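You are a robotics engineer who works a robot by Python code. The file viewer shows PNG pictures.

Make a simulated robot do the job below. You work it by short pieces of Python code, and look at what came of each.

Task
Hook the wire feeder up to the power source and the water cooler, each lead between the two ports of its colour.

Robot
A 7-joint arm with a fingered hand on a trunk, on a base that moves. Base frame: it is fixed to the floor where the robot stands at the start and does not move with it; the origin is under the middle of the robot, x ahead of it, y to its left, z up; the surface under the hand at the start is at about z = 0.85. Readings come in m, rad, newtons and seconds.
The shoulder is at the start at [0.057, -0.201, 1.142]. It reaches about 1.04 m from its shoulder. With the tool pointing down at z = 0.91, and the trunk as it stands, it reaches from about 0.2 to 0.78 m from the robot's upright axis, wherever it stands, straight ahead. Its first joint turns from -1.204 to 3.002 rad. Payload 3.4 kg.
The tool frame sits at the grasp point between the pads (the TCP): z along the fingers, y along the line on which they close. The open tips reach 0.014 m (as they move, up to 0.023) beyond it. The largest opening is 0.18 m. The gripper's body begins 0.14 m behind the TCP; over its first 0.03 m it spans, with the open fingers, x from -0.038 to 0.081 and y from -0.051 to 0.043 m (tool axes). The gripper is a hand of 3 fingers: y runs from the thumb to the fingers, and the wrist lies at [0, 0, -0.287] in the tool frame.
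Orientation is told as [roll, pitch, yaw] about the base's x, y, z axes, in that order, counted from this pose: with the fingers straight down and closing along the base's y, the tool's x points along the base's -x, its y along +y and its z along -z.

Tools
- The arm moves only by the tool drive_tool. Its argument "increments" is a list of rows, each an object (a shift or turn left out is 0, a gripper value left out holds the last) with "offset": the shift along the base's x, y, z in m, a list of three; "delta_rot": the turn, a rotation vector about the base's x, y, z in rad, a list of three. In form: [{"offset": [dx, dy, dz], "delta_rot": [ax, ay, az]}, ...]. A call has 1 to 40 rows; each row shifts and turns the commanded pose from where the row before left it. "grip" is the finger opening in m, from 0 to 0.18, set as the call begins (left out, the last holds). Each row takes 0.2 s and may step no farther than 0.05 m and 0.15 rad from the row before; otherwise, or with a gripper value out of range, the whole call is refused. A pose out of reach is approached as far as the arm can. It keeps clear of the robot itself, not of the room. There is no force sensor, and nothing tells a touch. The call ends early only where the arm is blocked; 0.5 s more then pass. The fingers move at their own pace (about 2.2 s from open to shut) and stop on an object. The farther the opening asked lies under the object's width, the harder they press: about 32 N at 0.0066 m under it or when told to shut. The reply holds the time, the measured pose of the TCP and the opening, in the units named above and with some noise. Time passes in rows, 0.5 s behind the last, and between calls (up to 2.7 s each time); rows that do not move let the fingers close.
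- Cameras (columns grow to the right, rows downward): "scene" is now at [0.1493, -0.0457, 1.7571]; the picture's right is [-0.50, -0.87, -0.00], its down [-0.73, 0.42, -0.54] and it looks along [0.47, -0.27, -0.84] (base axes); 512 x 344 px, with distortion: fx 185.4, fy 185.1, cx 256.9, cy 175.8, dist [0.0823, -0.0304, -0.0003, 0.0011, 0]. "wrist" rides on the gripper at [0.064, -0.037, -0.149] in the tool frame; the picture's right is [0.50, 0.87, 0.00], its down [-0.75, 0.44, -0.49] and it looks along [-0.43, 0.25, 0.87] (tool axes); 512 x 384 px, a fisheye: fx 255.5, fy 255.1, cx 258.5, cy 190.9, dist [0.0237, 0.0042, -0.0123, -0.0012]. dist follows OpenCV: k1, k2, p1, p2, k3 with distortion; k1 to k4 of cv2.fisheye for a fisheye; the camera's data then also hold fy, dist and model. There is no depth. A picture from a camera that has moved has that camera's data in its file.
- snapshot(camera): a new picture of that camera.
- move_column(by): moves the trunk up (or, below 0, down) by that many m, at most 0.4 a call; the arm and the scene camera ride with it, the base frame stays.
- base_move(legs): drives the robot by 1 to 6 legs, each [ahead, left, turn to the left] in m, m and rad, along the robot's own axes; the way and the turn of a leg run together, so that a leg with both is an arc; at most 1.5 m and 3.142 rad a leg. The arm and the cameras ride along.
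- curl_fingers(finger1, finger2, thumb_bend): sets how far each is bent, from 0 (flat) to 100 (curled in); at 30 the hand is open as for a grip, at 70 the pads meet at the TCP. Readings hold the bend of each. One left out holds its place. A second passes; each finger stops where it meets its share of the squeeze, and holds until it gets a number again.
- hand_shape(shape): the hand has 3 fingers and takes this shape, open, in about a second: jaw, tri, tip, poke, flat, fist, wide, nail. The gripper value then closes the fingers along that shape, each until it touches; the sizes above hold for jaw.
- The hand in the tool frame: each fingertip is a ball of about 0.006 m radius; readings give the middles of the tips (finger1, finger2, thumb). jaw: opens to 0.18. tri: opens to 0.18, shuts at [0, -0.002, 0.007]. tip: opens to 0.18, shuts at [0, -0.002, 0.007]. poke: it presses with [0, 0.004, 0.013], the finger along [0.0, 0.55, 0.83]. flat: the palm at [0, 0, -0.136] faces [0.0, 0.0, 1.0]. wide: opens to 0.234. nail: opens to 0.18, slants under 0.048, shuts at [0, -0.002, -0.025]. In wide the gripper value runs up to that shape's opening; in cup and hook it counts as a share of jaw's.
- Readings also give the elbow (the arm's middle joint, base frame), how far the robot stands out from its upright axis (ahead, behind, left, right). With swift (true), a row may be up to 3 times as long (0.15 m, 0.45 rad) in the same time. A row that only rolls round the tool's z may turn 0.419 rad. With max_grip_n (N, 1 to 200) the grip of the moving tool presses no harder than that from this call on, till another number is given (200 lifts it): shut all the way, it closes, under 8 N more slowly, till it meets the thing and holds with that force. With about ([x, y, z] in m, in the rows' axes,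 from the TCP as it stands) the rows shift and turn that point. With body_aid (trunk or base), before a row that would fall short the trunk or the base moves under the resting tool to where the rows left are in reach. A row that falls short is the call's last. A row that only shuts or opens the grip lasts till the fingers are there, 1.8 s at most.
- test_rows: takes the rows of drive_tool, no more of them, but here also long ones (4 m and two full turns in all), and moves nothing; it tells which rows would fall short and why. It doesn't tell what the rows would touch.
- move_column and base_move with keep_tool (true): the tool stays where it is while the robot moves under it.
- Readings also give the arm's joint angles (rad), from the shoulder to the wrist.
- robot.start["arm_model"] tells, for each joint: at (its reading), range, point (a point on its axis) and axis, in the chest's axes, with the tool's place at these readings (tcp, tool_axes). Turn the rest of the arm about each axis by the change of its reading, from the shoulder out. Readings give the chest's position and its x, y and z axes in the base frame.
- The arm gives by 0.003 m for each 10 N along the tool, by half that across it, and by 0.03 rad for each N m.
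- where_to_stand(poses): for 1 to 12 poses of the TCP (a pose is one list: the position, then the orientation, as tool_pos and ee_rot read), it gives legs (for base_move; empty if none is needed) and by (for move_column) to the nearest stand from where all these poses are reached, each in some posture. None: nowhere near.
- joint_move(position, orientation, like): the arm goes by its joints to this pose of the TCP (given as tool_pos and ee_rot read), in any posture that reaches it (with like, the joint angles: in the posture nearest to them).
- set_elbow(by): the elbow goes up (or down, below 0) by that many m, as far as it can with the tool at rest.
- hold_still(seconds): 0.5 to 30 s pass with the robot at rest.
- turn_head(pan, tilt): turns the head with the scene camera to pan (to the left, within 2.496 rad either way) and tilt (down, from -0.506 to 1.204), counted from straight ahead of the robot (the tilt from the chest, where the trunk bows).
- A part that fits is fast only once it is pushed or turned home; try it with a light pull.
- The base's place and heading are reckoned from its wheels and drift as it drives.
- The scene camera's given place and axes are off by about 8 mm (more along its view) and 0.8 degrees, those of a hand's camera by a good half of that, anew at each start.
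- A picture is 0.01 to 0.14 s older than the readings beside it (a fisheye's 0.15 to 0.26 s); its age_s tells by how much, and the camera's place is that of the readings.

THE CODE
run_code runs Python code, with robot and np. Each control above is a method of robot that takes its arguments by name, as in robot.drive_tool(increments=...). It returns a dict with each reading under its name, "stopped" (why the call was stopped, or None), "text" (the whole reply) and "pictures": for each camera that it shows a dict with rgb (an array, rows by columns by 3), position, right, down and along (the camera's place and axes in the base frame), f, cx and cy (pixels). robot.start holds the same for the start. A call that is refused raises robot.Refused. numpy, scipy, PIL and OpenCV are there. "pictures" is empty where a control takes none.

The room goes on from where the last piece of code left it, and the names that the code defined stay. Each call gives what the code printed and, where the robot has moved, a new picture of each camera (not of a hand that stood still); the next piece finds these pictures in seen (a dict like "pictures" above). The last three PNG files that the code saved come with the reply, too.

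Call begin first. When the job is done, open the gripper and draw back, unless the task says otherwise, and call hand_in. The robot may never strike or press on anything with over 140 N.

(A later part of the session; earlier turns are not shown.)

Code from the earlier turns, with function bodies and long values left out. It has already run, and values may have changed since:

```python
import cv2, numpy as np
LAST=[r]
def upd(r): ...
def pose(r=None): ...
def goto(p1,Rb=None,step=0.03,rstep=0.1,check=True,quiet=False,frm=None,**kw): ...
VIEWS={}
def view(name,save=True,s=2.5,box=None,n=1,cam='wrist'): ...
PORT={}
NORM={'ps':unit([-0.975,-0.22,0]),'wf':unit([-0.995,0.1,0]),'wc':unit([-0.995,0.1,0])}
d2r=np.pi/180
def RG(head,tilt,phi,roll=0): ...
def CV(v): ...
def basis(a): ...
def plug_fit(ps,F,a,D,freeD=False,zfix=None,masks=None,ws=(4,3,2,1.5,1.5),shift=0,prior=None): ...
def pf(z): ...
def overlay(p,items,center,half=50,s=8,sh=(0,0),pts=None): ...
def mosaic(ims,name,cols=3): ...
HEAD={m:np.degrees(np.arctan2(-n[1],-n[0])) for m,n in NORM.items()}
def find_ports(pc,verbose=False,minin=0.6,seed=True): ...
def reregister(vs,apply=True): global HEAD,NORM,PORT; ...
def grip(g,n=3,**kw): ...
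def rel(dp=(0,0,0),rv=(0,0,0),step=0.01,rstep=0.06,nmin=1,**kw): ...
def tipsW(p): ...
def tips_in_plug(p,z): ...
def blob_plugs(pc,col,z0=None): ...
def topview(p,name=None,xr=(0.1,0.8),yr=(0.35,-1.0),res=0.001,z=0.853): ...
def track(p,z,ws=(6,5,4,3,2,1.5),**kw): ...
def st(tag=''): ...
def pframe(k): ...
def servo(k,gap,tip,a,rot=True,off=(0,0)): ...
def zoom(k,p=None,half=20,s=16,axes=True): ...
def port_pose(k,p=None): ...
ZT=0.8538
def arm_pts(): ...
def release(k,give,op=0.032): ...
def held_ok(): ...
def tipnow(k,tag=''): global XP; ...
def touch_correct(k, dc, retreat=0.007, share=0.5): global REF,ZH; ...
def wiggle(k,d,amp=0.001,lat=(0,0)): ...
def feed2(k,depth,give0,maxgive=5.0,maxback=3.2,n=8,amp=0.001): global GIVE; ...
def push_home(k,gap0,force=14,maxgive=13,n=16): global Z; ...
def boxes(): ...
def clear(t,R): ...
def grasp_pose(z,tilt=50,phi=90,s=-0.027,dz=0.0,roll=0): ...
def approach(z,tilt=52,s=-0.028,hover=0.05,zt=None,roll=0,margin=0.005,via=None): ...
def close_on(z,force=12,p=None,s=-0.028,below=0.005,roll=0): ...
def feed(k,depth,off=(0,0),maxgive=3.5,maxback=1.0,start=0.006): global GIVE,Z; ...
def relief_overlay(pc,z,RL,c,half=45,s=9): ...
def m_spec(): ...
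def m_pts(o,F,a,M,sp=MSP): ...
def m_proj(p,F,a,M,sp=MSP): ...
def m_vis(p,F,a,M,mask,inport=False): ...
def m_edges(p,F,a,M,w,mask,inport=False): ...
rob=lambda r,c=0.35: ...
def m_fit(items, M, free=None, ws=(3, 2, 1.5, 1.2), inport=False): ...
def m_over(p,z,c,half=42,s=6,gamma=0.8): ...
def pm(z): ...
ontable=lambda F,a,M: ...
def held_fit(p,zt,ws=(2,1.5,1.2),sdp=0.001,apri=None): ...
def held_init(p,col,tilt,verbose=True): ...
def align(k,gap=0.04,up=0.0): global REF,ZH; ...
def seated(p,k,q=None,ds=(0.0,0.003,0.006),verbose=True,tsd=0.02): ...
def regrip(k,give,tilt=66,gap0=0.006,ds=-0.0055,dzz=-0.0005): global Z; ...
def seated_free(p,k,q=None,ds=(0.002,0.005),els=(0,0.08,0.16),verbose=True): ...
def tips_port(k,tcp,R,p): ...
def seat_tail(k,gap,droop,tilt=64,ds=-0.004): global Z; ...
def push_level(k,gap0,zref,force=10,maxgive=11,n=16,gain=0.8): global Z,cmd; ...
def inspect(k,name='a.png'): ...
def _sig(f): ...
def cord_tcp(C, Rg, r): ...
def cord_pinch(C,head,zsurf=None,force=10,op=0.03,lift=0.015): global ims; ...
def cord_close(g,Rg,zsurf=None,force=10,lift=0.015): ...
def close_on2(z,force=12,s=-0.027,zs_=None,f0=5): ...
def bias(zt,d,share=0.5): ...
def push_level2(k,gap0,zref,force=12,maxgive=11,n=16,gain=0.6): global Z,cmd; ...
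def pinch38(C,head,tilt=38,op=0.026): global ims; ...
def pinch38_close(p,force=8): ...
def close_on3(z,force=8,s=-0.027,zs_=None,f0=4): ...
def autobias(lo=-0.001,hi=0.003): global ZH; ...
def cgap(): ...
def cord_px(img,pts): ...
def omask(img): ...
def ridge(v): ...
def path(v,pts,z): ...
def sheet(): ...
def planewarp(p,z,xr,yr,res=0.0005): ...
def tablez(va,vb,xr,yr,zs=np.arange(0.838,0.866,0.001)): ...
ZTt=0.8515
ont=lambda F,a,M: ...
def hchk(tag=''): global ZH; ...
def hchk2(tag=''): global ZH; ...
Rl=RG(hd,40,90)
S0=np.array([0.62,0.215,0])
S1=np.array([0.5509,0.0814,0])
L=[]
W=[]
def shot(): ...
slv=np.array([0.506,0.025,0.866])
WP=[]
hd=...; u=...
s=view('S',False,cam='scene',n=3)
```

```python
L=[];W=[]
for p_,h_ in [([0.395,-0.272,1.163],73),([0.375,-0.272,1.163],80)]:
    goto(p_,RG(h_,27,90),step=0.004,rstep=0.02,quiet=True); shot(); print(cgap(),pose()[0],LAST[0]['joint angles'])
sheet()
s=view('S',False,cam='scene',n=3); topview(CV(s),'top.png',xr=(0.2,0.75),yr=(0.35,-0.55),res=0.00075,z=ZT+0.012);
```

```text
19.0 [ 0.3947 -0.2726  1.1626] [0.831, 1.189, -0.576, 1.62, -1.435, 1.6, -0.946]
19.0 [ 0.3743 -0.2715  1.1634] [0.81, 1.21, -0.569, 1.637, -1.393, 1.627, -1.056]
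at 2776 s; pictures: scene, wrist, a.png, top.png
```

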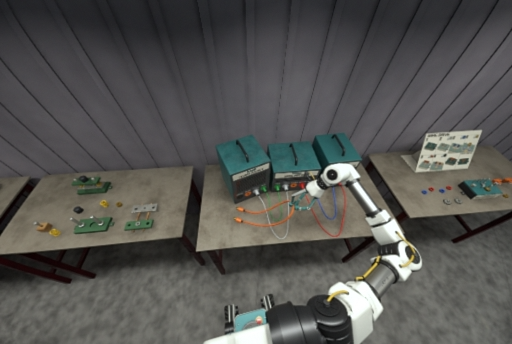

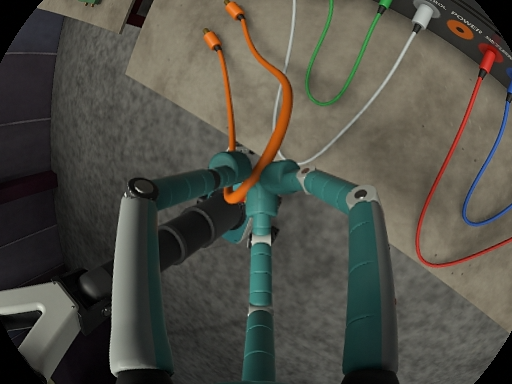

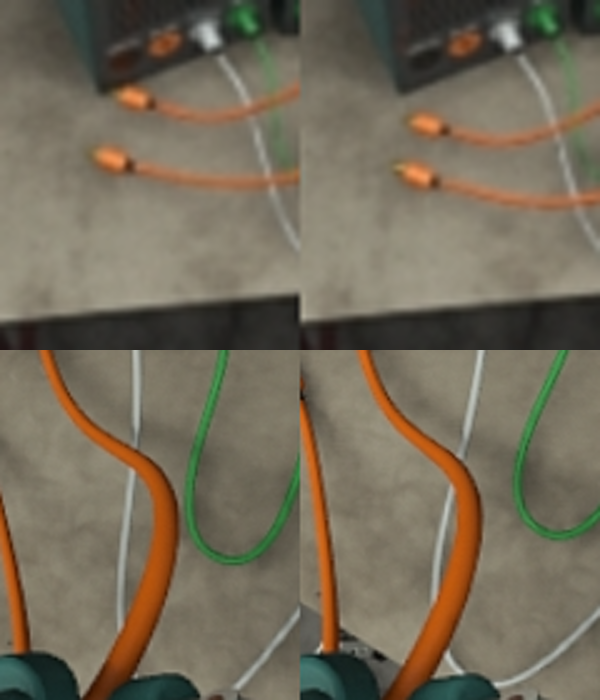

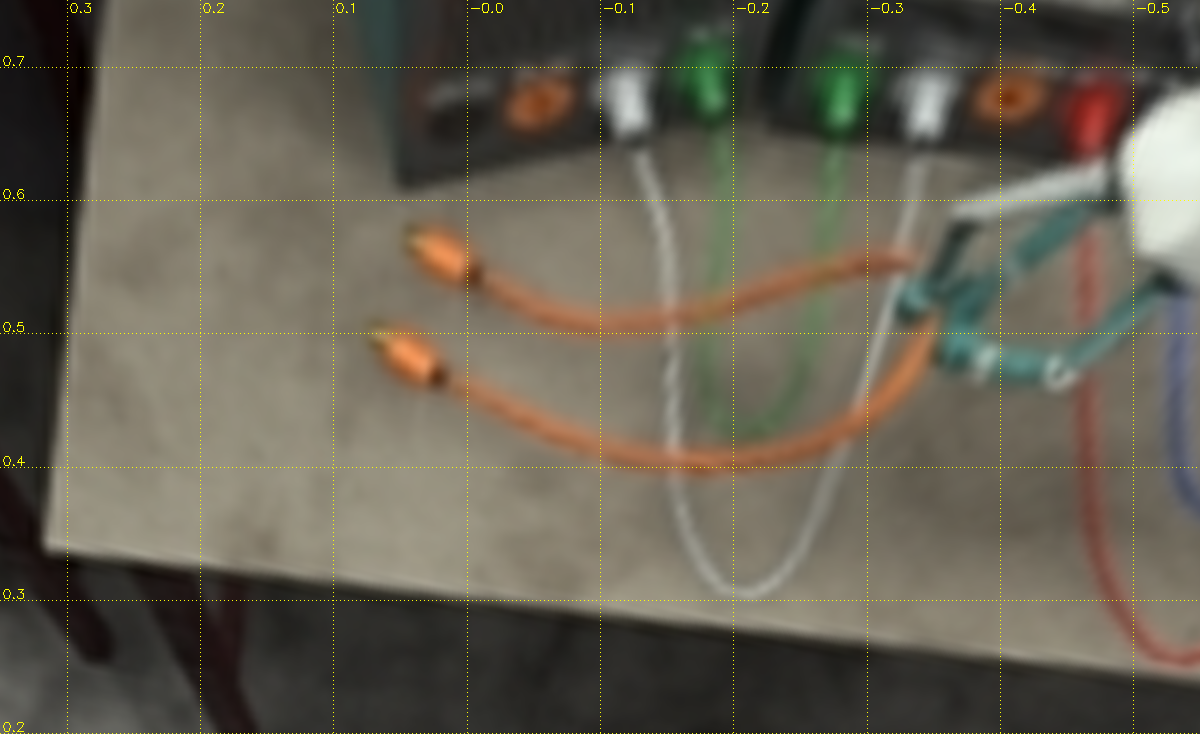

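```python
L=[];W=[]
slv=np.array([0.505,0.005,0.866])
for h,R_,tl in [(0.25,0.425,22),(0.195,0.423,16),(0.14,0.421,11),(0.09,0.42,7)]:
    x_=0.37; y_=slv[1]-np.sqrt(R_**2-h**2-(slv[0]-x_)**2)
    goto([x_,y_,slv[2]+h],RG(82,tl,90),step=0.005,rstep=0.02,quiet=True); shot(); print(cgap(),pose()[0],LAST[0]['joint angles'])
sheet()
s=view('S',False,cam='scene',n=3); topview(CV(s),'top.png',xr=(0.2,0.75),yr=(0.35,-0.55),res=0.00075,z=ZT+0.012);
```

```text
19.0 [ 0.3714 -0.3108  1.1169] [0.759, 1.236, -0.599, 1.588, -1.454, 1.614, -1.182]
19.0 [ 0.3692 -0.3457  1.0606] [0.714, 1.243, -0.646, 1.562, -1.566, 1.566, -1.232]
19.0 [ 0.3704 -0.3668  1.0072] [0.675, 1.22, -0.691, 1.517, -1.663, 1.511, -1.264]
19.0 [ 0.3709 -0.3814  0.9543] [0.639, 1.19, -0.735, 1.482, -1.759, 1.445, -1.272]
at 2793 s; pictures: scene, wrist, a.png, top.png
```

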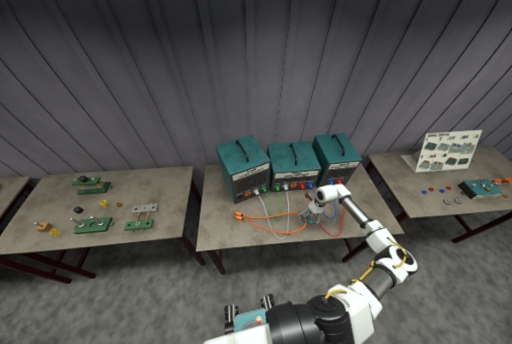

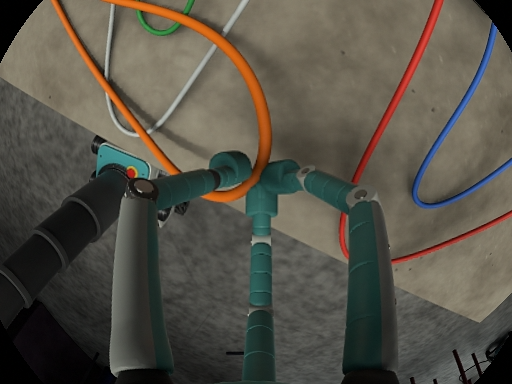

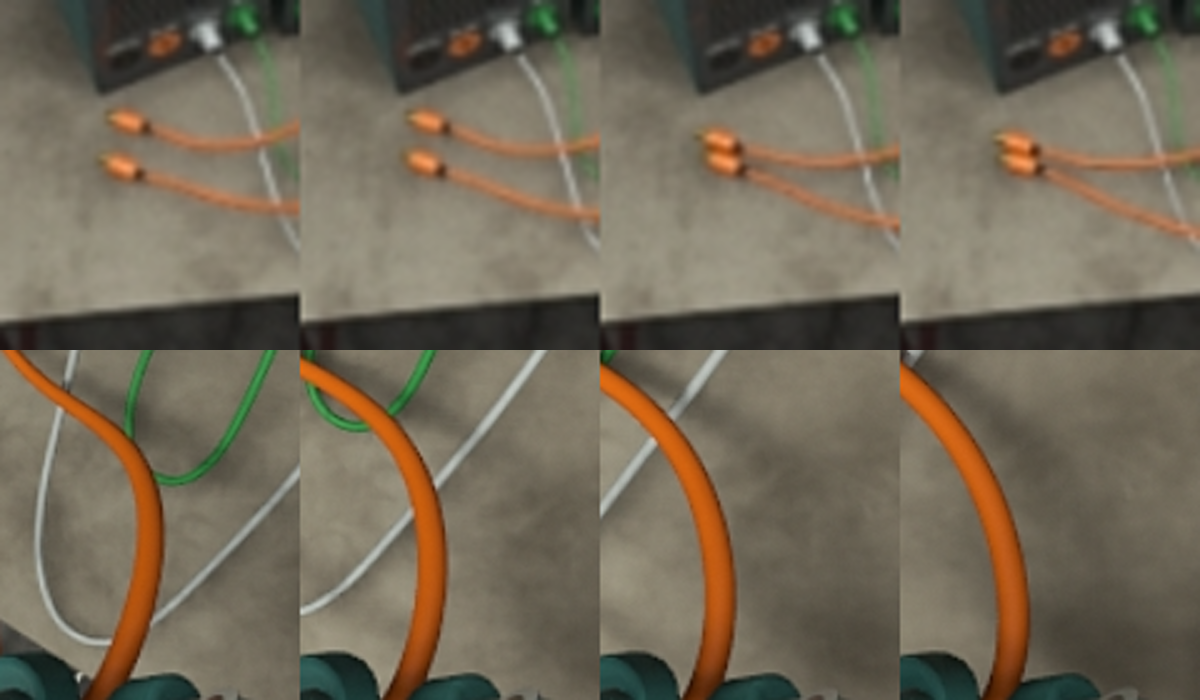

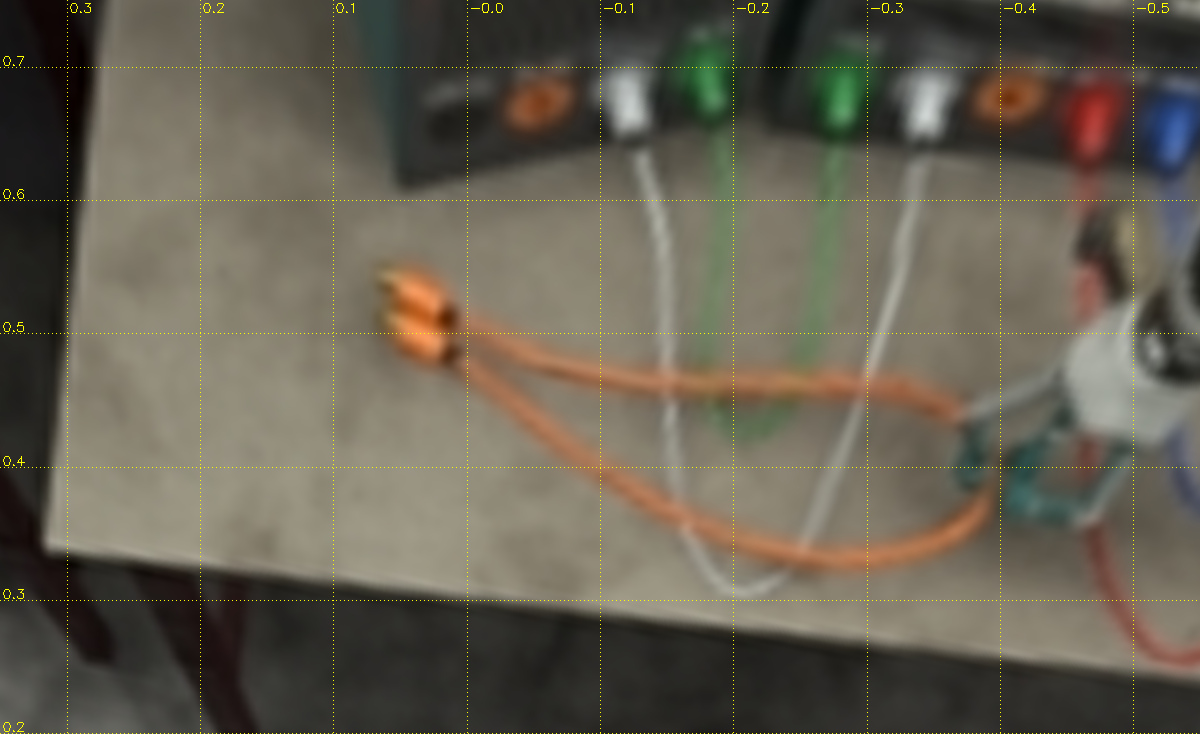

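```python
L=[];W=[]
for p_,h_ in [([0.39,-0.388,0.955],78),([0.41,-0.393,0.955],74)]:
    goto(p_,RG(h_,7,90),step=0.004,rstep=0.02,quiet=True); shot(); print(cgap(),pose()[0],LAST[0]['joint angles'])
sheet()
s=view('S',False,cam='scene',n=3); topview(CV(s),'top.png',xr=(0.2,0.75),yr=(0.35,-0.55),res=0.00075,z=ZT+0.012);
```

```text
19.0 [ 0.3899 -0.3905  0.9548] [0.679, 1.15, -0.735, 1.414, -1.782, 1.464, -1.239]
19.0 [ 0.4085 -0.3925  0.9554] [0.723, 1.103, -0.738, 1.34, -1.805, 1.487, -1.21]
at 2800 s; pictures: scene, wrist, a.png, top.png
```

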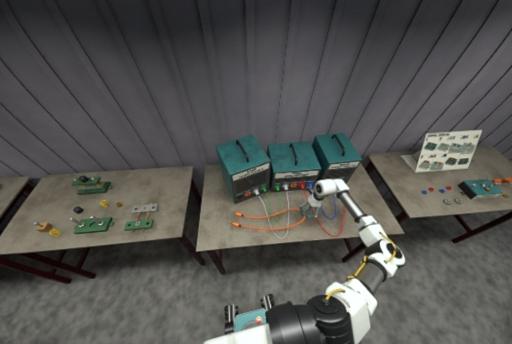

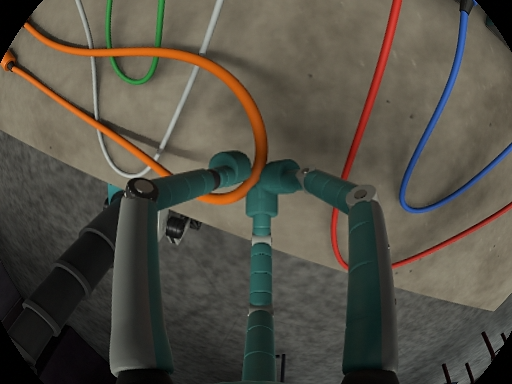

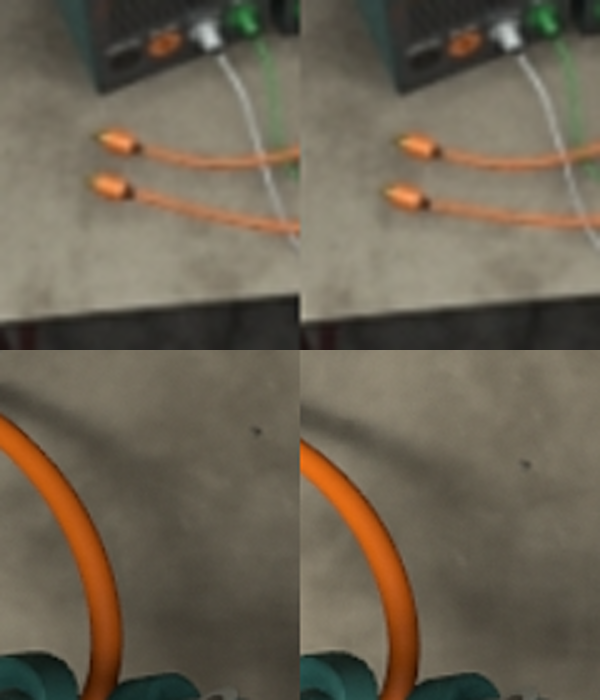

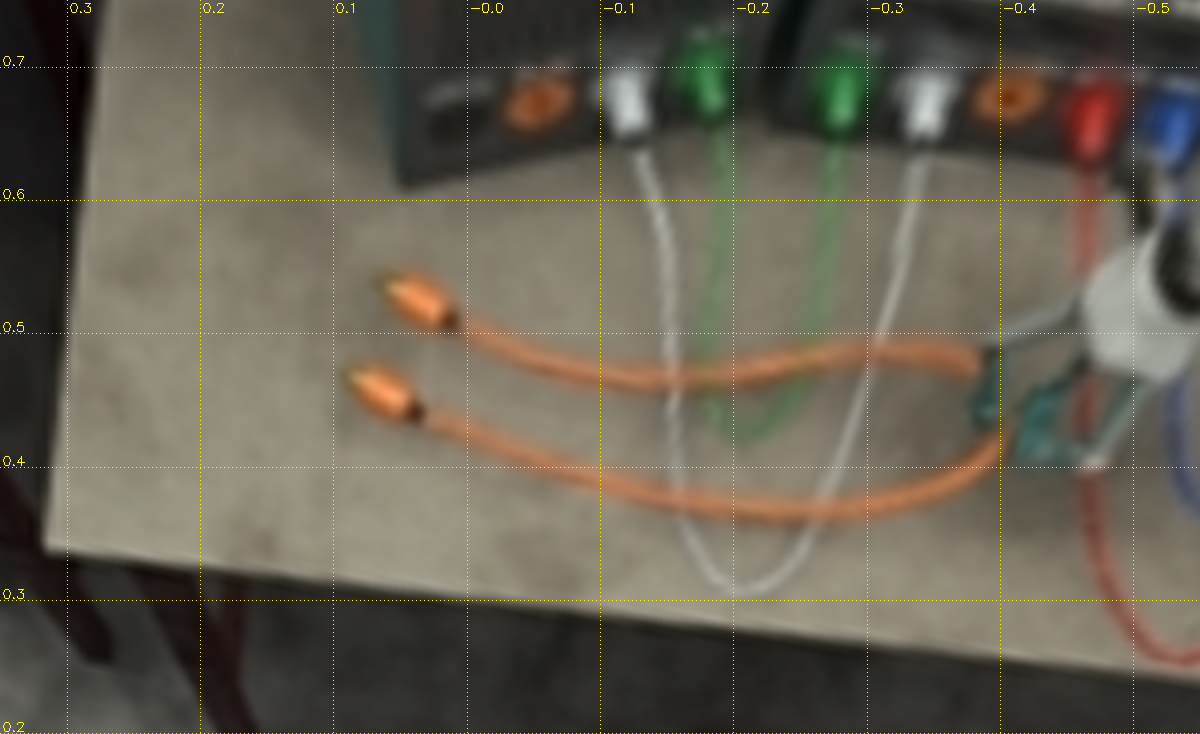

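```python
L=[];W=[]
goto([0.416,-0.400,0.915],RG(73,4,90),step=0.004,rstep=0.02,quiet=True); shot()
goto([0.42,-0.402,0.878],RG(72,3,90),step=0.004,rstep=0.02,quiet=True); shot(); print(cgap(),pose()[0],LAST[0]['joint angles'])
grip(0.02,max_grip_n=8); shot(); print(cgap())
rel([0,0,0.03],step=0.004); shot()
sheet()
goto([0.42,-0.38,1.10],RG(50,15,90),step=0.015,rstep=0.05)
s=view('S',False,cam='scene',n=3); topview(CV(s),'top.png',xr=(0.2,0.75),yr=(0.35,-0.55),res=0.00075,z=ZT+0.012);
```

```text
19.0 [ 0.4204 -0.4028  0.878 ] [0.709, 0.998, -0.801, 1.194, -1.923, 1.395, -1.208]
24.6
at [ 0.4188 -0.3815  1.0997] err mm [-1.2 -1.5 -0.3] rot err [ 0.    -0.003 -0.001] q [0.819, 1.229, -0.614, 1.503, -1.655, 1.578, -0.719]
at 2818 s; pictures: scene, wrist, a.png, top.png
```

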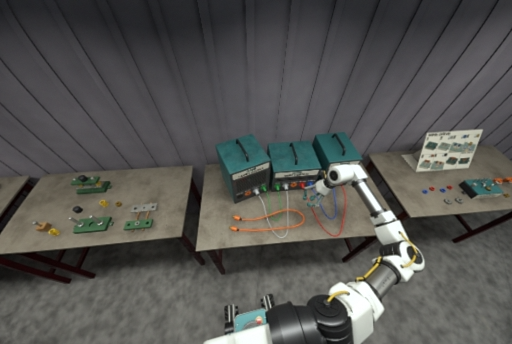

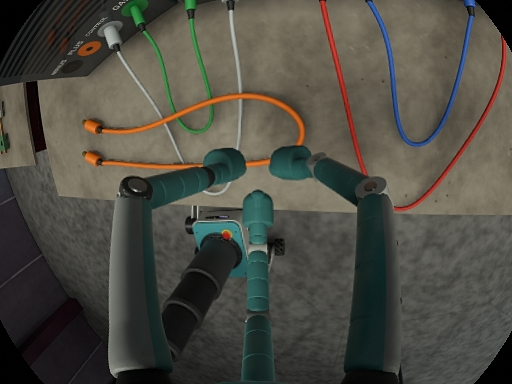

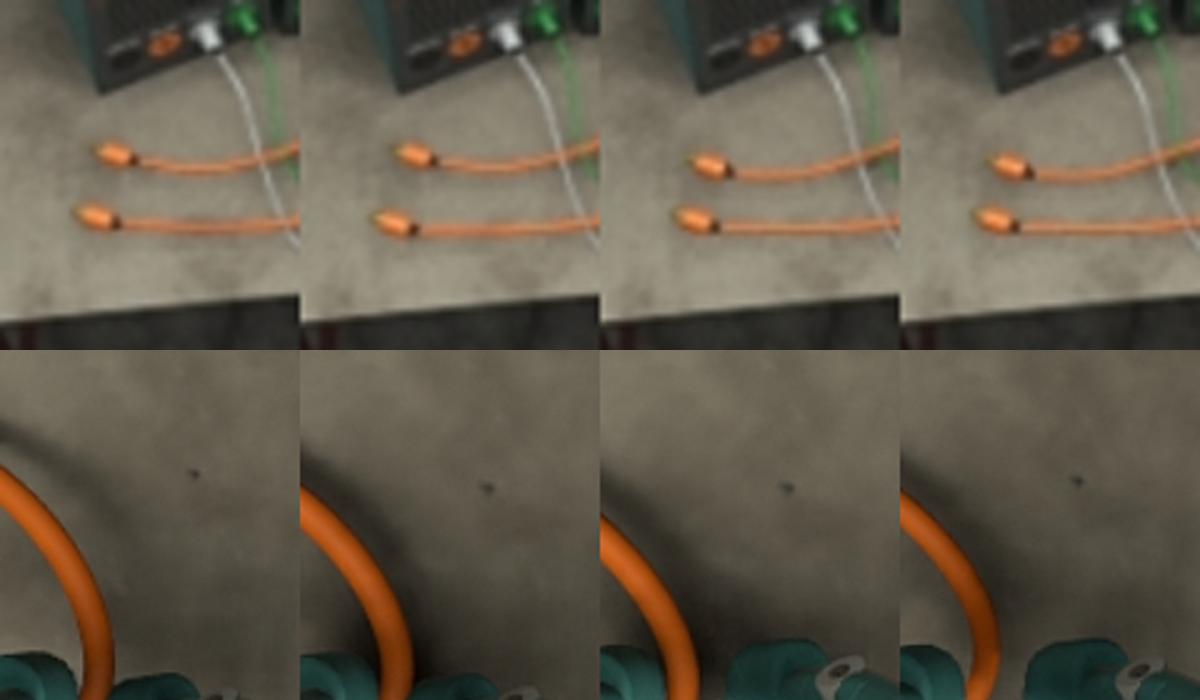

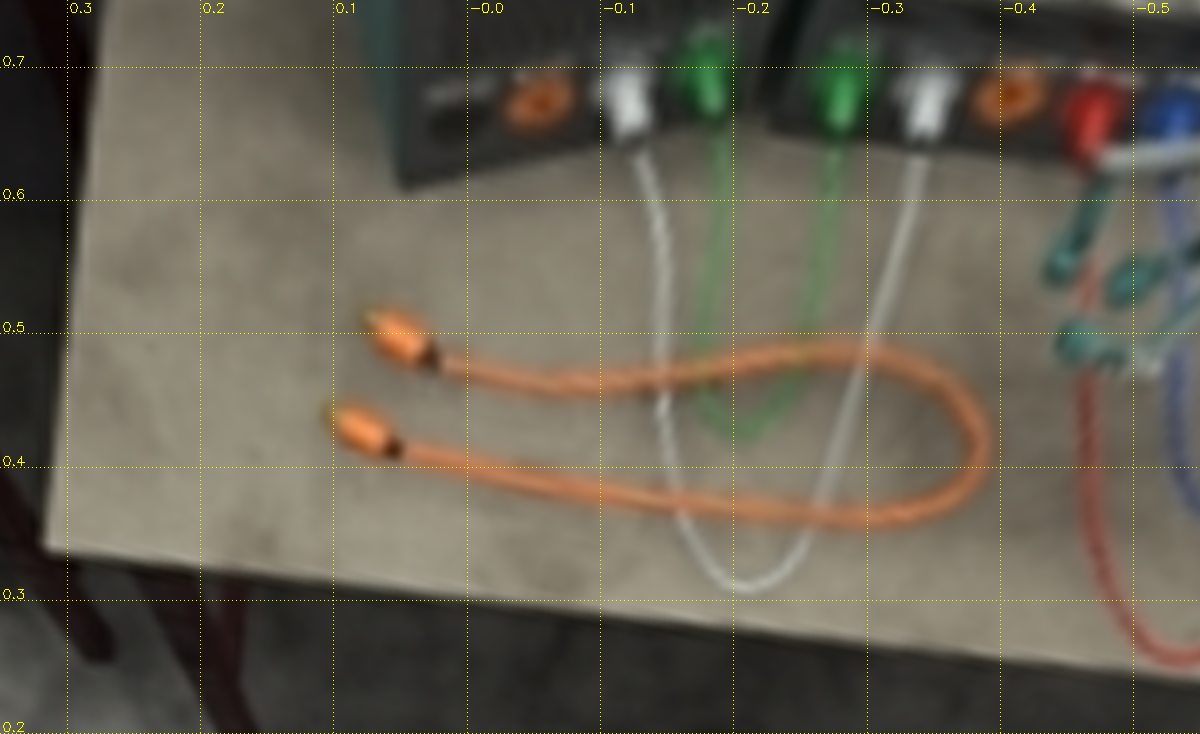

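```python
goto([0.42,-0.25,1.10],RG(35,35,90),step=0.02,rstep=0.06,quiet=True)
r=upd(robot.move_column(by=-0.24,keep_tool=True)); print(r['stopped'],r['tool_pos'],r['joint angles'],r['elbow'],r['trunk travel left (down, up)'])
grip(0.08)
vs=[]
for i,(k,h_) in enumerate([('wf_orange',-6),('wf_green',5),('ps_white',13)]):
    t=PORT[k]+NORM[k[:2]]*0.15+[0,0,0.055]
    goto(t,RG(h_,55,90),step=0.02,rstep=0.06,quiet=True); view('r%d'%i,False,n=3); vs.append('r%d'%i); print(LAST[0]['elbow'],LAST[0]['joint angles'])
    print(find_ports(CV(vs[-1]),verbose=True).keys())
reregister(vs,apply=False)
```

```text
None [0.4198, -0.2506, 1.1006] [1.194, 1.222, -0.393, 1.881, -1.508, 1.681, -0.024] [0.0783, -0.5107, 1.1037] [-0.251, 0.291]
[-0.0364, -0.5412, 1.1612] [0.689, 1.602, -0.469, 2.051, -2.114, 0.876, 0.777]
    ps_green [1.5  5.64] 23.51 0.05 0.73
    ps_orange [1.7  5.33] 23.63 0.1 0.89
    wf_blue [0.48 5.37] 23.34 0.06 0.76
    wf_green [1.18 5.69] 23.71 0.09 0.72
    wf_orange [0.93 5.91] 23.57 0.07 1.0
    wf_red [0.66 5.75] 23.4 0.05 0.84
dict_keys(['ps_green', 'ps_orange', 'wf_blue', 'wf_green', 'wf_orange', 'wf_red'])
[0.0226, -0.5234, 1.0821] [0.777, 1.333, -0.445, 2.136, -2.173, 1.063, 0.667]
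    ps_orange [0.09 5.41] 23.48 0.09 1.0
    ps_white [-0.16  5.53] 23.43 0.11 0.69
    wf_green [-1.08  5.45] 23.52 0.06 0.74
    wf_white [-1.26  5.21] 23.5 0.07 0.76
dict_keys(['ps_orange', 'ps_white', 'wf_green', 'wf_white'])
[0.0964, -0.4855, 1.0252] [0.901, 1.072, -0.517, 2.183, -2.255, 1.244, 0.627]
    ps_green [-0.31  7.04] 23.39 0.07 0.79
    ps_orange [0.15 6.92] 23.49 0.07 0.69
    ps_white [-0.05  7.13] 23.52 0.08 0.74
dict_keys(['ps_green', 'ps_orange', 'ps_white'])
rereg [-0.0045  0.0058 -0.0012  0.0065] rms 0.5325363135636557 n 13
at 2835 s; pictures: scene, wrist
```

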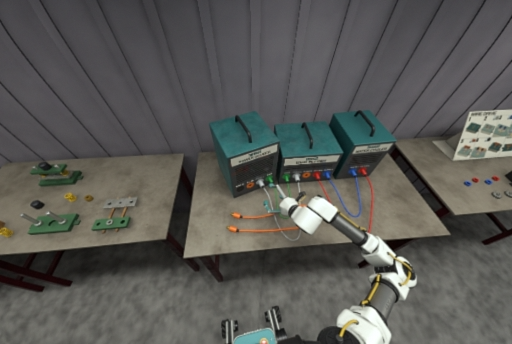

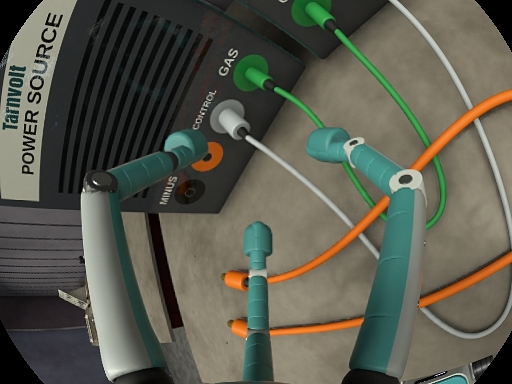

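```python
reregister(vs,apply=True); reregister(vs,apply=True)
for v in vs: find_ports(CV(v),verbose=True); print()
print(PORT['ps_orange'],PORT['wf_orange'],HEAD)
goto([0.48,-0.01,0.975],RG(50,50,90),step=0.02,rstep=0.06)
p=view('c0',True,n=3,s=2)
DS=np.array([0.0126,0.0348,0.006,0.0196])
def oplugs(p):
    pc=CV(p); out=[]
    for F,a in blob_plugs(pc,'orange',z0=ZTt+0.0127):
        if F[0]>0.63: continue
        zz=plug_fit([pc],F,a,DS,zfix=(ZTt,0.0003,0.02),ws=(5,4,3,2,1.5,1.5)); out.append(zz); print(pf(zz))
    return out
zs=oplugs(p)
```

```text
rereg [-0.0045  0.0058 -0.0012  0.0065] rms 0.5325363135636557 n 13
rereg [ 0.0004 -0.     -0.      0.0017] rms 0.5847741477453652 n 15
    ps_green [0.54 0.49] 23.16 0.06 0.73
    ps_orange [0.42 0.63] 23.18 0.06 0.89
    ps_white [0.54 0.55] 23.25 0.14 0.64
    wf_blue [0.3  0.38] 23.02 0.05 0.76
    wf_green [0.46 0.12] 23.12 0.07 0.71
    wf_orange [0.53 0.18] 23.09 0.05 1.0
    wf_red [0.39 0.27] 23.0 0.05 0.84
    wf_white [0.51 0.19] 23.16 0.12 0.41

    ps_orange [-0.59 -0.36] 22.98 0.07 1.0
    ps_white [-0.62 -0.5 ] 23.0 0.09 0.69
    wf_green [-1.05 -0.93] 22.92 0.06 0.73
    wf_orange [-1.31 -0.93] 22.93 0.03 0.77
    wf_white [-1.14 -0.94] 22.98 0.05 0.76

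    ps_green [0.11 0.16] 23.0 0.07 0.79
    ps_orange [ 0.11 -0.09] 22.94 0.06 0.69
    ps_white [0.15 0.04] 23.05 0.05 0.74

[ 0.6437 -0.0619  0.9245] [ 0.6515 -0.3983  0.9245] {'ps': np.float64(13.806361508071694), 'wf': np.float64(-5.642622263721411), 'wc': np.float64(-3.994397596080261)}
at [ 0.4802 -0.0115  0.9747] err mm [ 0.2 -1.5 -0.3] rot err [-0.    -0.002 -0.   ] q [1.026, 0.892, -0.653, 2.012, -1.817, 1.182, -0.002]
F=[0.5123 0.049  0.8639] head=60.1 elev=-1.3 D=[12.6 34.8  6.  19.6] rms=0.21 n=57 sd=[0.11 0.25 0.29],[0.3 0.6]
F=[0.4168 0.0606 0.8641] head=-169.5 elev=0.2 D=[12.6 34.8  6.  19.6] rms=0.38 n=24 sd=[0.23 0.44 0.3 ],[1.3 1.1]
at 2838 s; pictures: scene, wrist, c0.png
```

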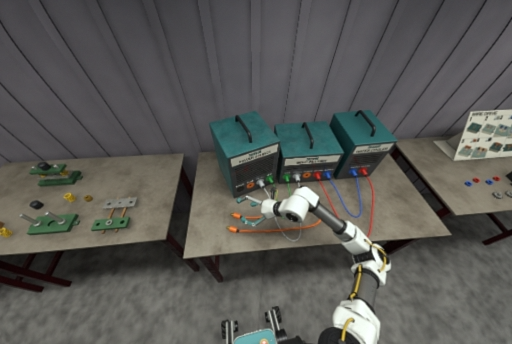

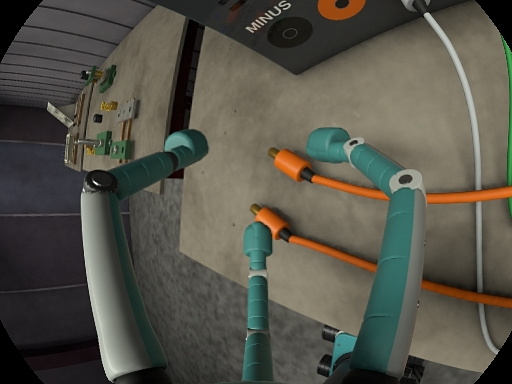

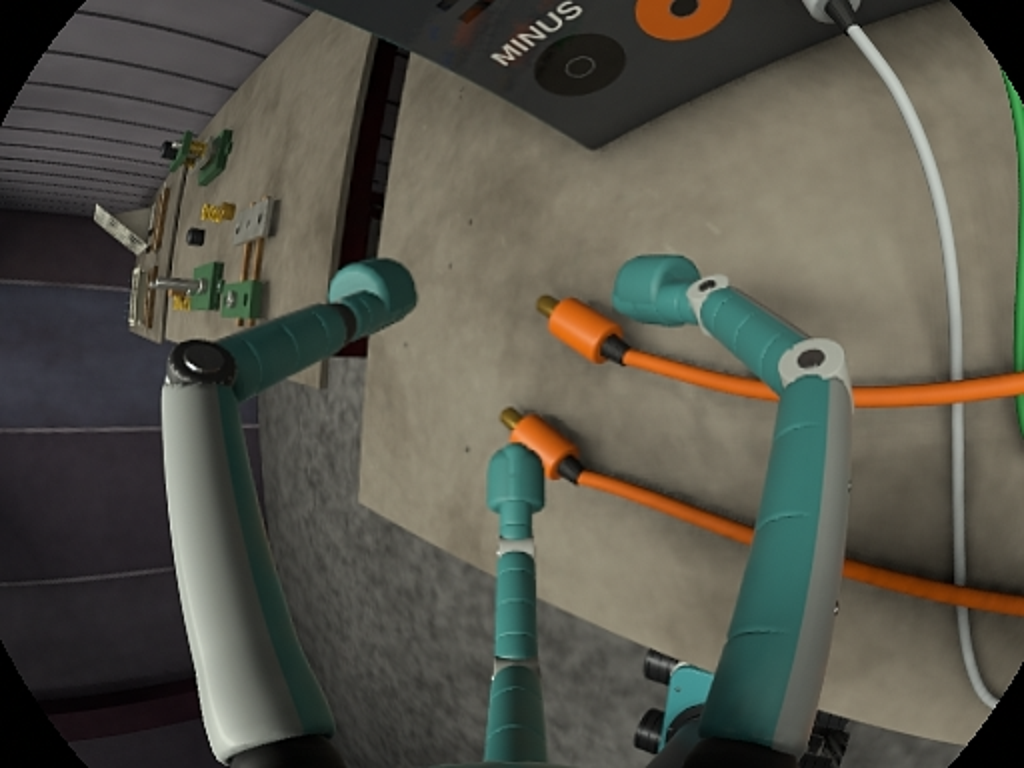

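```python
zA=zs[0]
p,z=approach(zA,tilt=54,s=-0.027,hover=0.04,zt=ZTt)
def seat_low(z,s=-0.027,want=0.8583):
    R=z['D'][0]; p=VIEWS['h2']; T=tips_in_plug(p,z)[:2].mean(0)/1000; e1,e2=basis(z['a'])
    rel(z['a']*(s-T[0])*0.8-e1*T[1]*0.8)
    grip(0.031,max_grip_n=8)
    p=view('_s',False); tz=tipsW(p)[:2,2].mean(); rel([0,0,want+0.0015-tz],step=0.003)
    for i in range(4):
        p=view('_s',False); tz=tipsW(p)[:2,2].mean(); print('  tips z %.4f'%tz,np.round(np.array(LAST[0]['fingertips'])*1000,1).ravel())
        if tz<want+0.0003: break
        rel([0,0,-0.001],step=0.002)
    p=view('h2',False,n=2); z=track(p,z,ws=(4,3,2,1.5),zfix=(ZTt,0.0003,0.02)); print(pf(z)); print(tips_in_plug(p,z).ravel())
    return p,z
p,z=seat_low(z)
mosaic([overlay(CV(p),[z],(258,178),60,6)],'a.png')
```

```text
clearance (np.float64(0.021), ('table', 5)) (np.float64(0.061), ('table', 5))
hover F=[0.513  0.0505 0.8641] head=60.8 elev=-1.9 D=[12.6 34.8  6.  19.6] rms=0.23 n=44 sd=[0.08 0.27 0.27],[0.3 0.5]
down  F=[0.5134 0.0498 0.8642] head=61.1 elev=-1.8 D=[12.6 34.8  6.  19.6] rms=0.27 n=49 sd=[0.07 0.31 0.26],[0.3 0.4]
[-25.7 -20.6  -1.7 -26.   21.4  -1.8  -5.8   0.3  30. ] [0.8633 0.8632 0.8943] [0.848, 0.792, -0.714, 1.81, -1.733, 0.974, -0.436]
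  tips z 0.8601 [ 18.2  11.7   7.4 -18.4  11.1   8.8   0.2 -22.5   7.5]
  tips z 0.8599 [ 18.2  11.7   7.4 -18.4  11.1   8.8   0.2 -22.5   7.5]
  tips z 0.8583 [ 18.2  11.7   7.4 -18.4  11.1   8.8   0.2 -22.5   7.5]
F=[0.5138 0.0484 0.864 ] head=60.1 elev=-1.3 D=[12.6 34.8  6.  19.6] rms=0.26 n=39 sd=[0.09 0.36 0.26],[0.3 0.5]
[-26.5 -17.4  -5.9 -25.6  19.2  -6.4  -7.1   1.   22. ]
at 2850 s; pictures: scene, wrist, a.png
```

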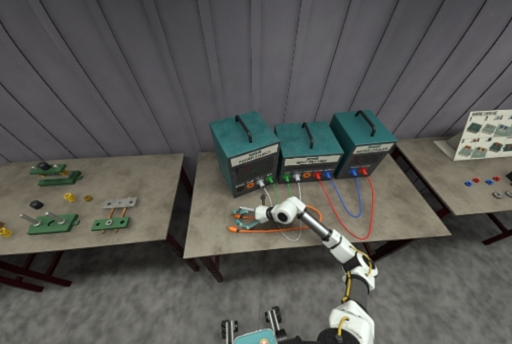

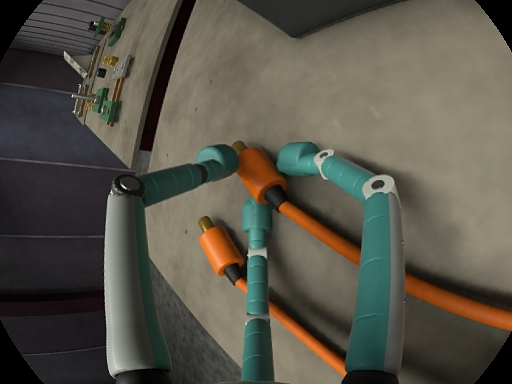

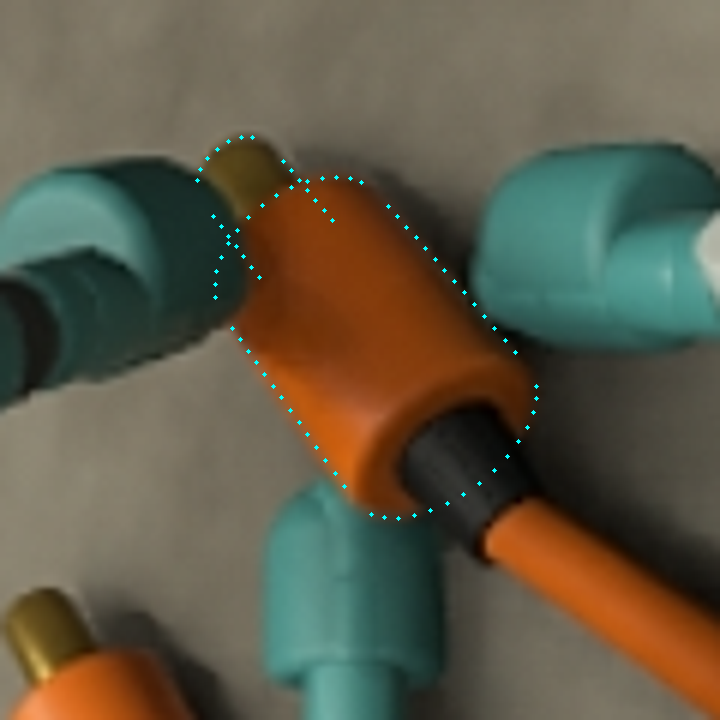

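```python
ims=[]
grip(0.0,n=1,max_grip_n=4); st('shut')
rel([0,0,0.008],step=0.003); st('lift0')
if held_ok():
    grip(0.0,max_grip_n=10); st('lift')
    rel([0,0,0.012],step=0.004); p=view('h',False,n=4)
    z,ZH=held_init(p,'orange',59); print(pm(z),'tilt equiv',np.degrees(np.arctan2(ZH['a'][2],-ZH['a'][1]))); print(tips_in_plug(p,z).ravel(),cgap())
    ims.append(m_over(CV(p),z,(258,178),45,5))
mosaic(ims,'a.png',4)
```

```text
shut tcp [0.5001 0.0263 0.8724] tips [ 17.5   8.8   7.7 -16.4   9.2   8.4  -0.1 -16.7   8.4] tipz [0.8608 0.8599 0.8808] op 0.0233
lift0 tcp [0.5005 0.0269 0.8779] tips [ 16.8   8.9   7.7 -15.1   8.4   5.8   0.2 -16.    7.5] tipz [0.8662 0.8677 0.8864] op 0.0238
lift tcp [0.5005 0.0277 0.8792] tips [ 17.    9.    8.2 -15.1   8.4   5.8   0.  -13.9   6.4] tipz [0.8672 0.869  0.8867] op 0.0233
   -0.183 66 0.21 [ 0.0011 -0.0073  0.0277] [ 0.0086 -0.5012  0.8653]
   -0.183 66 0.21 [ 0.0011 -0.0073  0.0277] [ 0.0086 -0.5012  0.8653]
   -0.183 66 0.21 [ 0.0011 -0.0073  0.0277] [ 0.0086 -0.5012  0.8653]
   -0.183 66 0.21 [ 0.0011 -0.0073  0.0277] [ 0.0086 -0.5012  0.8653]
F=[0.5124 0.0496 0.8818] head=60.6 elev=-6.2 rms=0.21 n=66 tilt equiv 59.92090262825941
[-26.3 -15.   -3.3 -26.   16.   -3.7 -15.1   1.   16.4] 22.7
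at 2857 s; pictures: scene, wrist, a.png
```

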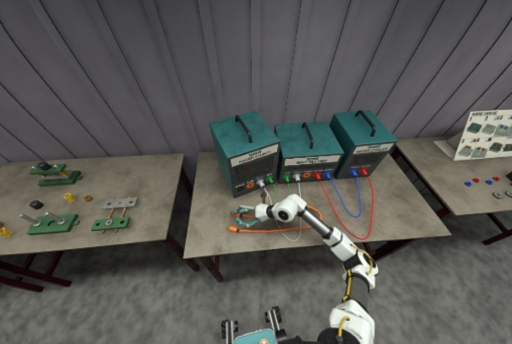

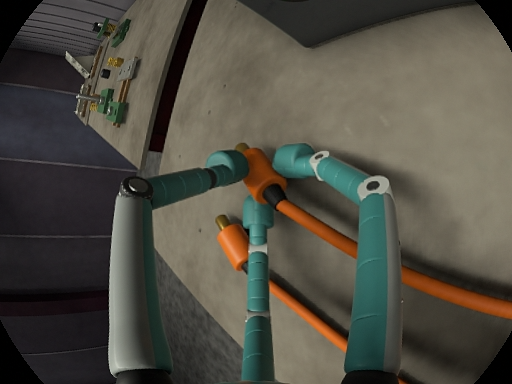

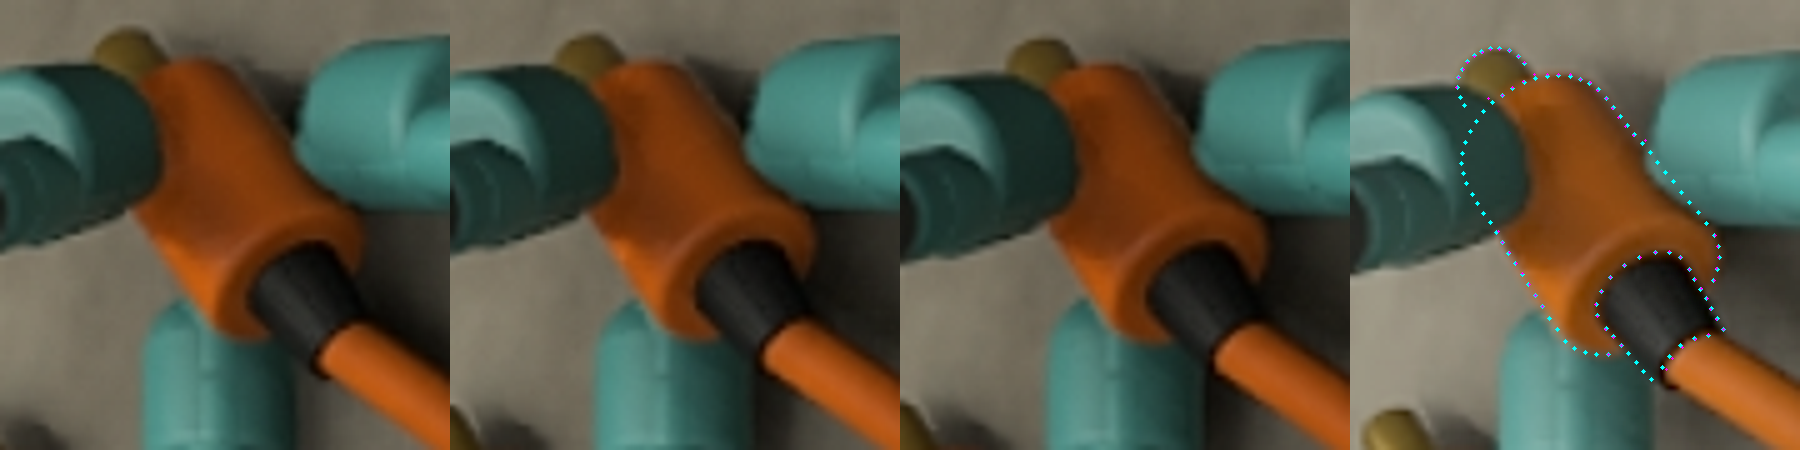

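```python
K='ps_orange'; ims=[]
goto([0.512,0.015,0.935],RG(50,58,90),step=0.006,rstep=0.03,quiet=True); hchk('a')
goto([0.535,-0.035,0.94],RG(30,60,90),step=0.006,rstep=0.03,quiet=True); hchk('b')
goto(PORT[K]+NORM['ps']*0.095+[0,0,0.008],RG(HEAD['ps'],60,90),step=0.006,rstep=0.03); hchk('c'); print(held_ok(),LAST[0]['elbow'])
mosaic(ims,'a.png',4)
s=view('S',False,cam='scene',n=2); topview(CV(s),'top.png',xr=(0.2,0.75),yr=(0.35,-0.55),res=0.00075,z=ZT+0.012);
```

```text
a inhand [ 1.2 -7.  27.8] tilt eq 61.3 yaw 0.6 rms 0.18 n 65 tips [-27.1 -15.2  -4.7 -26.7  15.6  -5.1 -15.4   1.1  16.4] cgap 24.1
b inhand [ 1.3 -6.7 28. ] tilt eq 62.1 yaw 0.9 rms 0.19 n 62 tips [-27.  -15.2  -4.8 -26.7  15.6  -5.1 -15.2   0.7  17.1] cgap 24.9
at [ 0.5505 -0.0827  0.9324] err mm [-1.   1.8 -0.1] rot err [-0.  0.  0.] q [0.806, 0.82, -0.55, 2.173, -2.573, 1.25, 0.642]
c inhand [ 1.5 -6.9 27.3] tilt eq 62.2 yaw 0.9 rms 0.17 n 59 tips [-26.5 -15.   -5.4 -26.1  16.1  -4.3 -15.3   1.2  16.1] cgap 23.6
True [0.1351, -0.4242, 0.9454]
at 2867 s; pictures: scene, wrist, a.png, top.png
```

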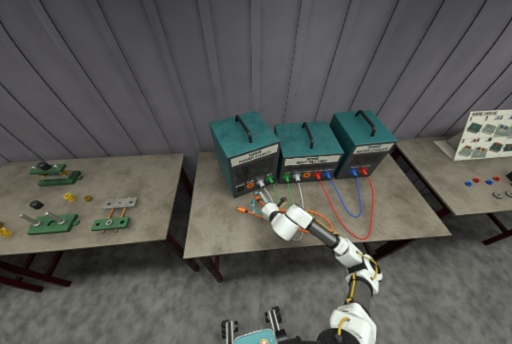

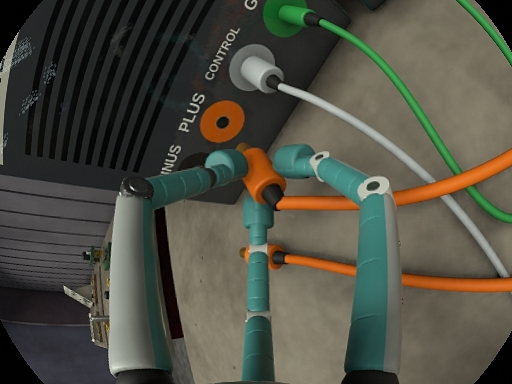

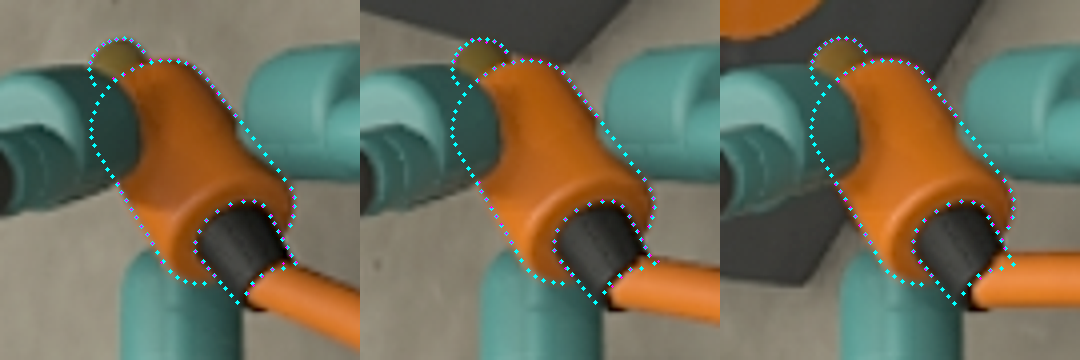

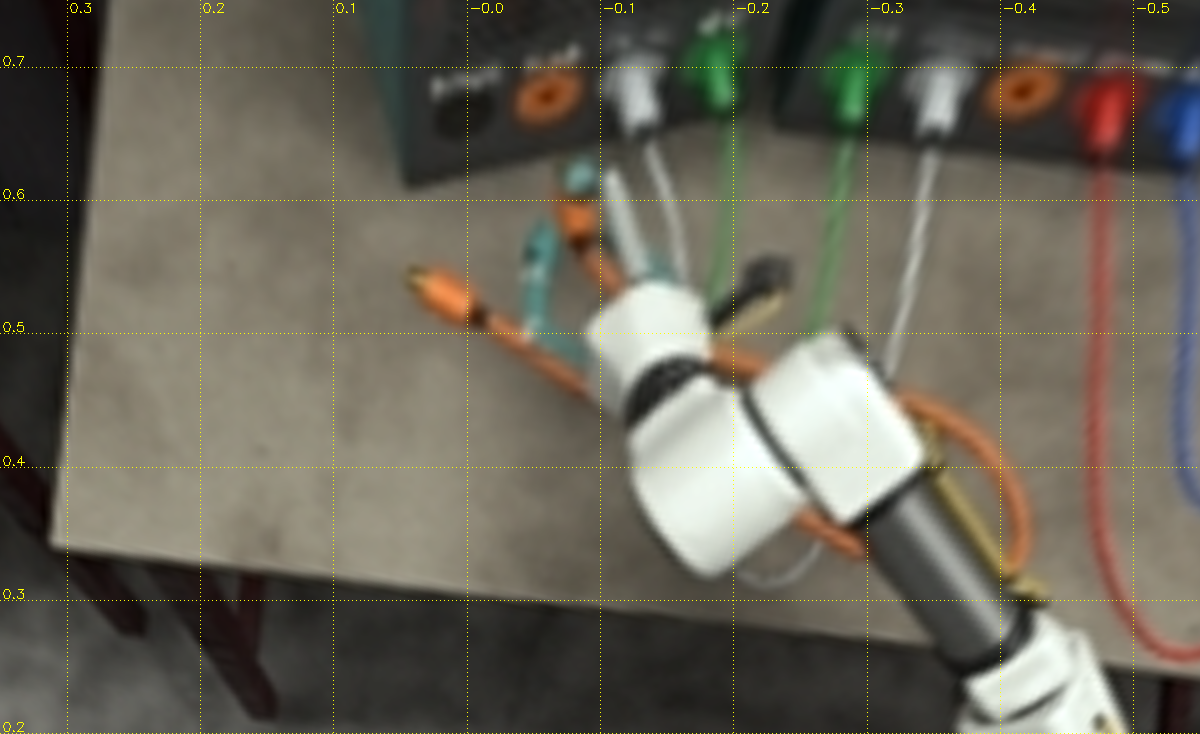

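```python
r=upd(robot.set_elbow(by=0.10)); print(r['stopped'],r['elbow'],r['joint angles'],r['tool_pos'])
ims=[]; hchk('e')
Z=[align(K,0.035)]; autobias(-0.0015,0.003)
tip,s=tipnow(K,'cor'); a=pframe(K)@port_pose(K,VIEWS['_i'])[1]@ZH['a']; servo(K,0.012,tip,a)
tip,s=tipnow(K,'at12'); Z.append(zoom(K,s=8,half=25)); print(XP[:6])
mosaic(Z,'a.png')
```

```text
None [0.1536, -0.4587, 1.0434] [1.189, 0.988, -1.023, 2.166, -2.543, 1.121, 0.939] [0.552, -0.0836, 0.9324]
e inhand [ 1.4 -6.9 27.4] tilt eq 62.2 yaw 0.9 rms 0.19 n 62 tips [-26.6 -15.1  -5.4 -26.2  16.   -4.3 -15.4   1.1  16.1] cgap 23.6
align tip [-48.7  -0.6   0.5] yaw -1.0 el -2.2 [ 0.0014 -0.0069  0.0275] [ 0.0158 -0.4651  0.8851] rms 0.19 n 60
again [ 0.0013 -0.007   0.0277] [ 0.0125 -0.4725  0.8812] tip [ 0.0015 -0.0165  0.0454] was [ 0.0017 -0.0163  0.0453] rms 0.22 n 61 [1.166, 0.984, -1.023, 2.14, -2.583, 1.054, 0.929]
bias 1.55 s -26.8
cor tip [-33.8  -0.1  -1.3] yaw 0.3 el 0.0 back 0.0 across 0.0 m1.00 | tips [ 16  10   6 -15  10   6   0 -14   6]
at12 tip [-11.8  -0.2   0.1] yaw 0.2 el 0.1 back 0.0 across 0.0 m0.99 | tips [ 16  10   6 -15  10   6   0 -14   6]
[-0.0006  0.0009  0.0004 -0.0009 -0.0009  0.0011]
at 2874 s; pictures: scene, wrist, a.png
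```

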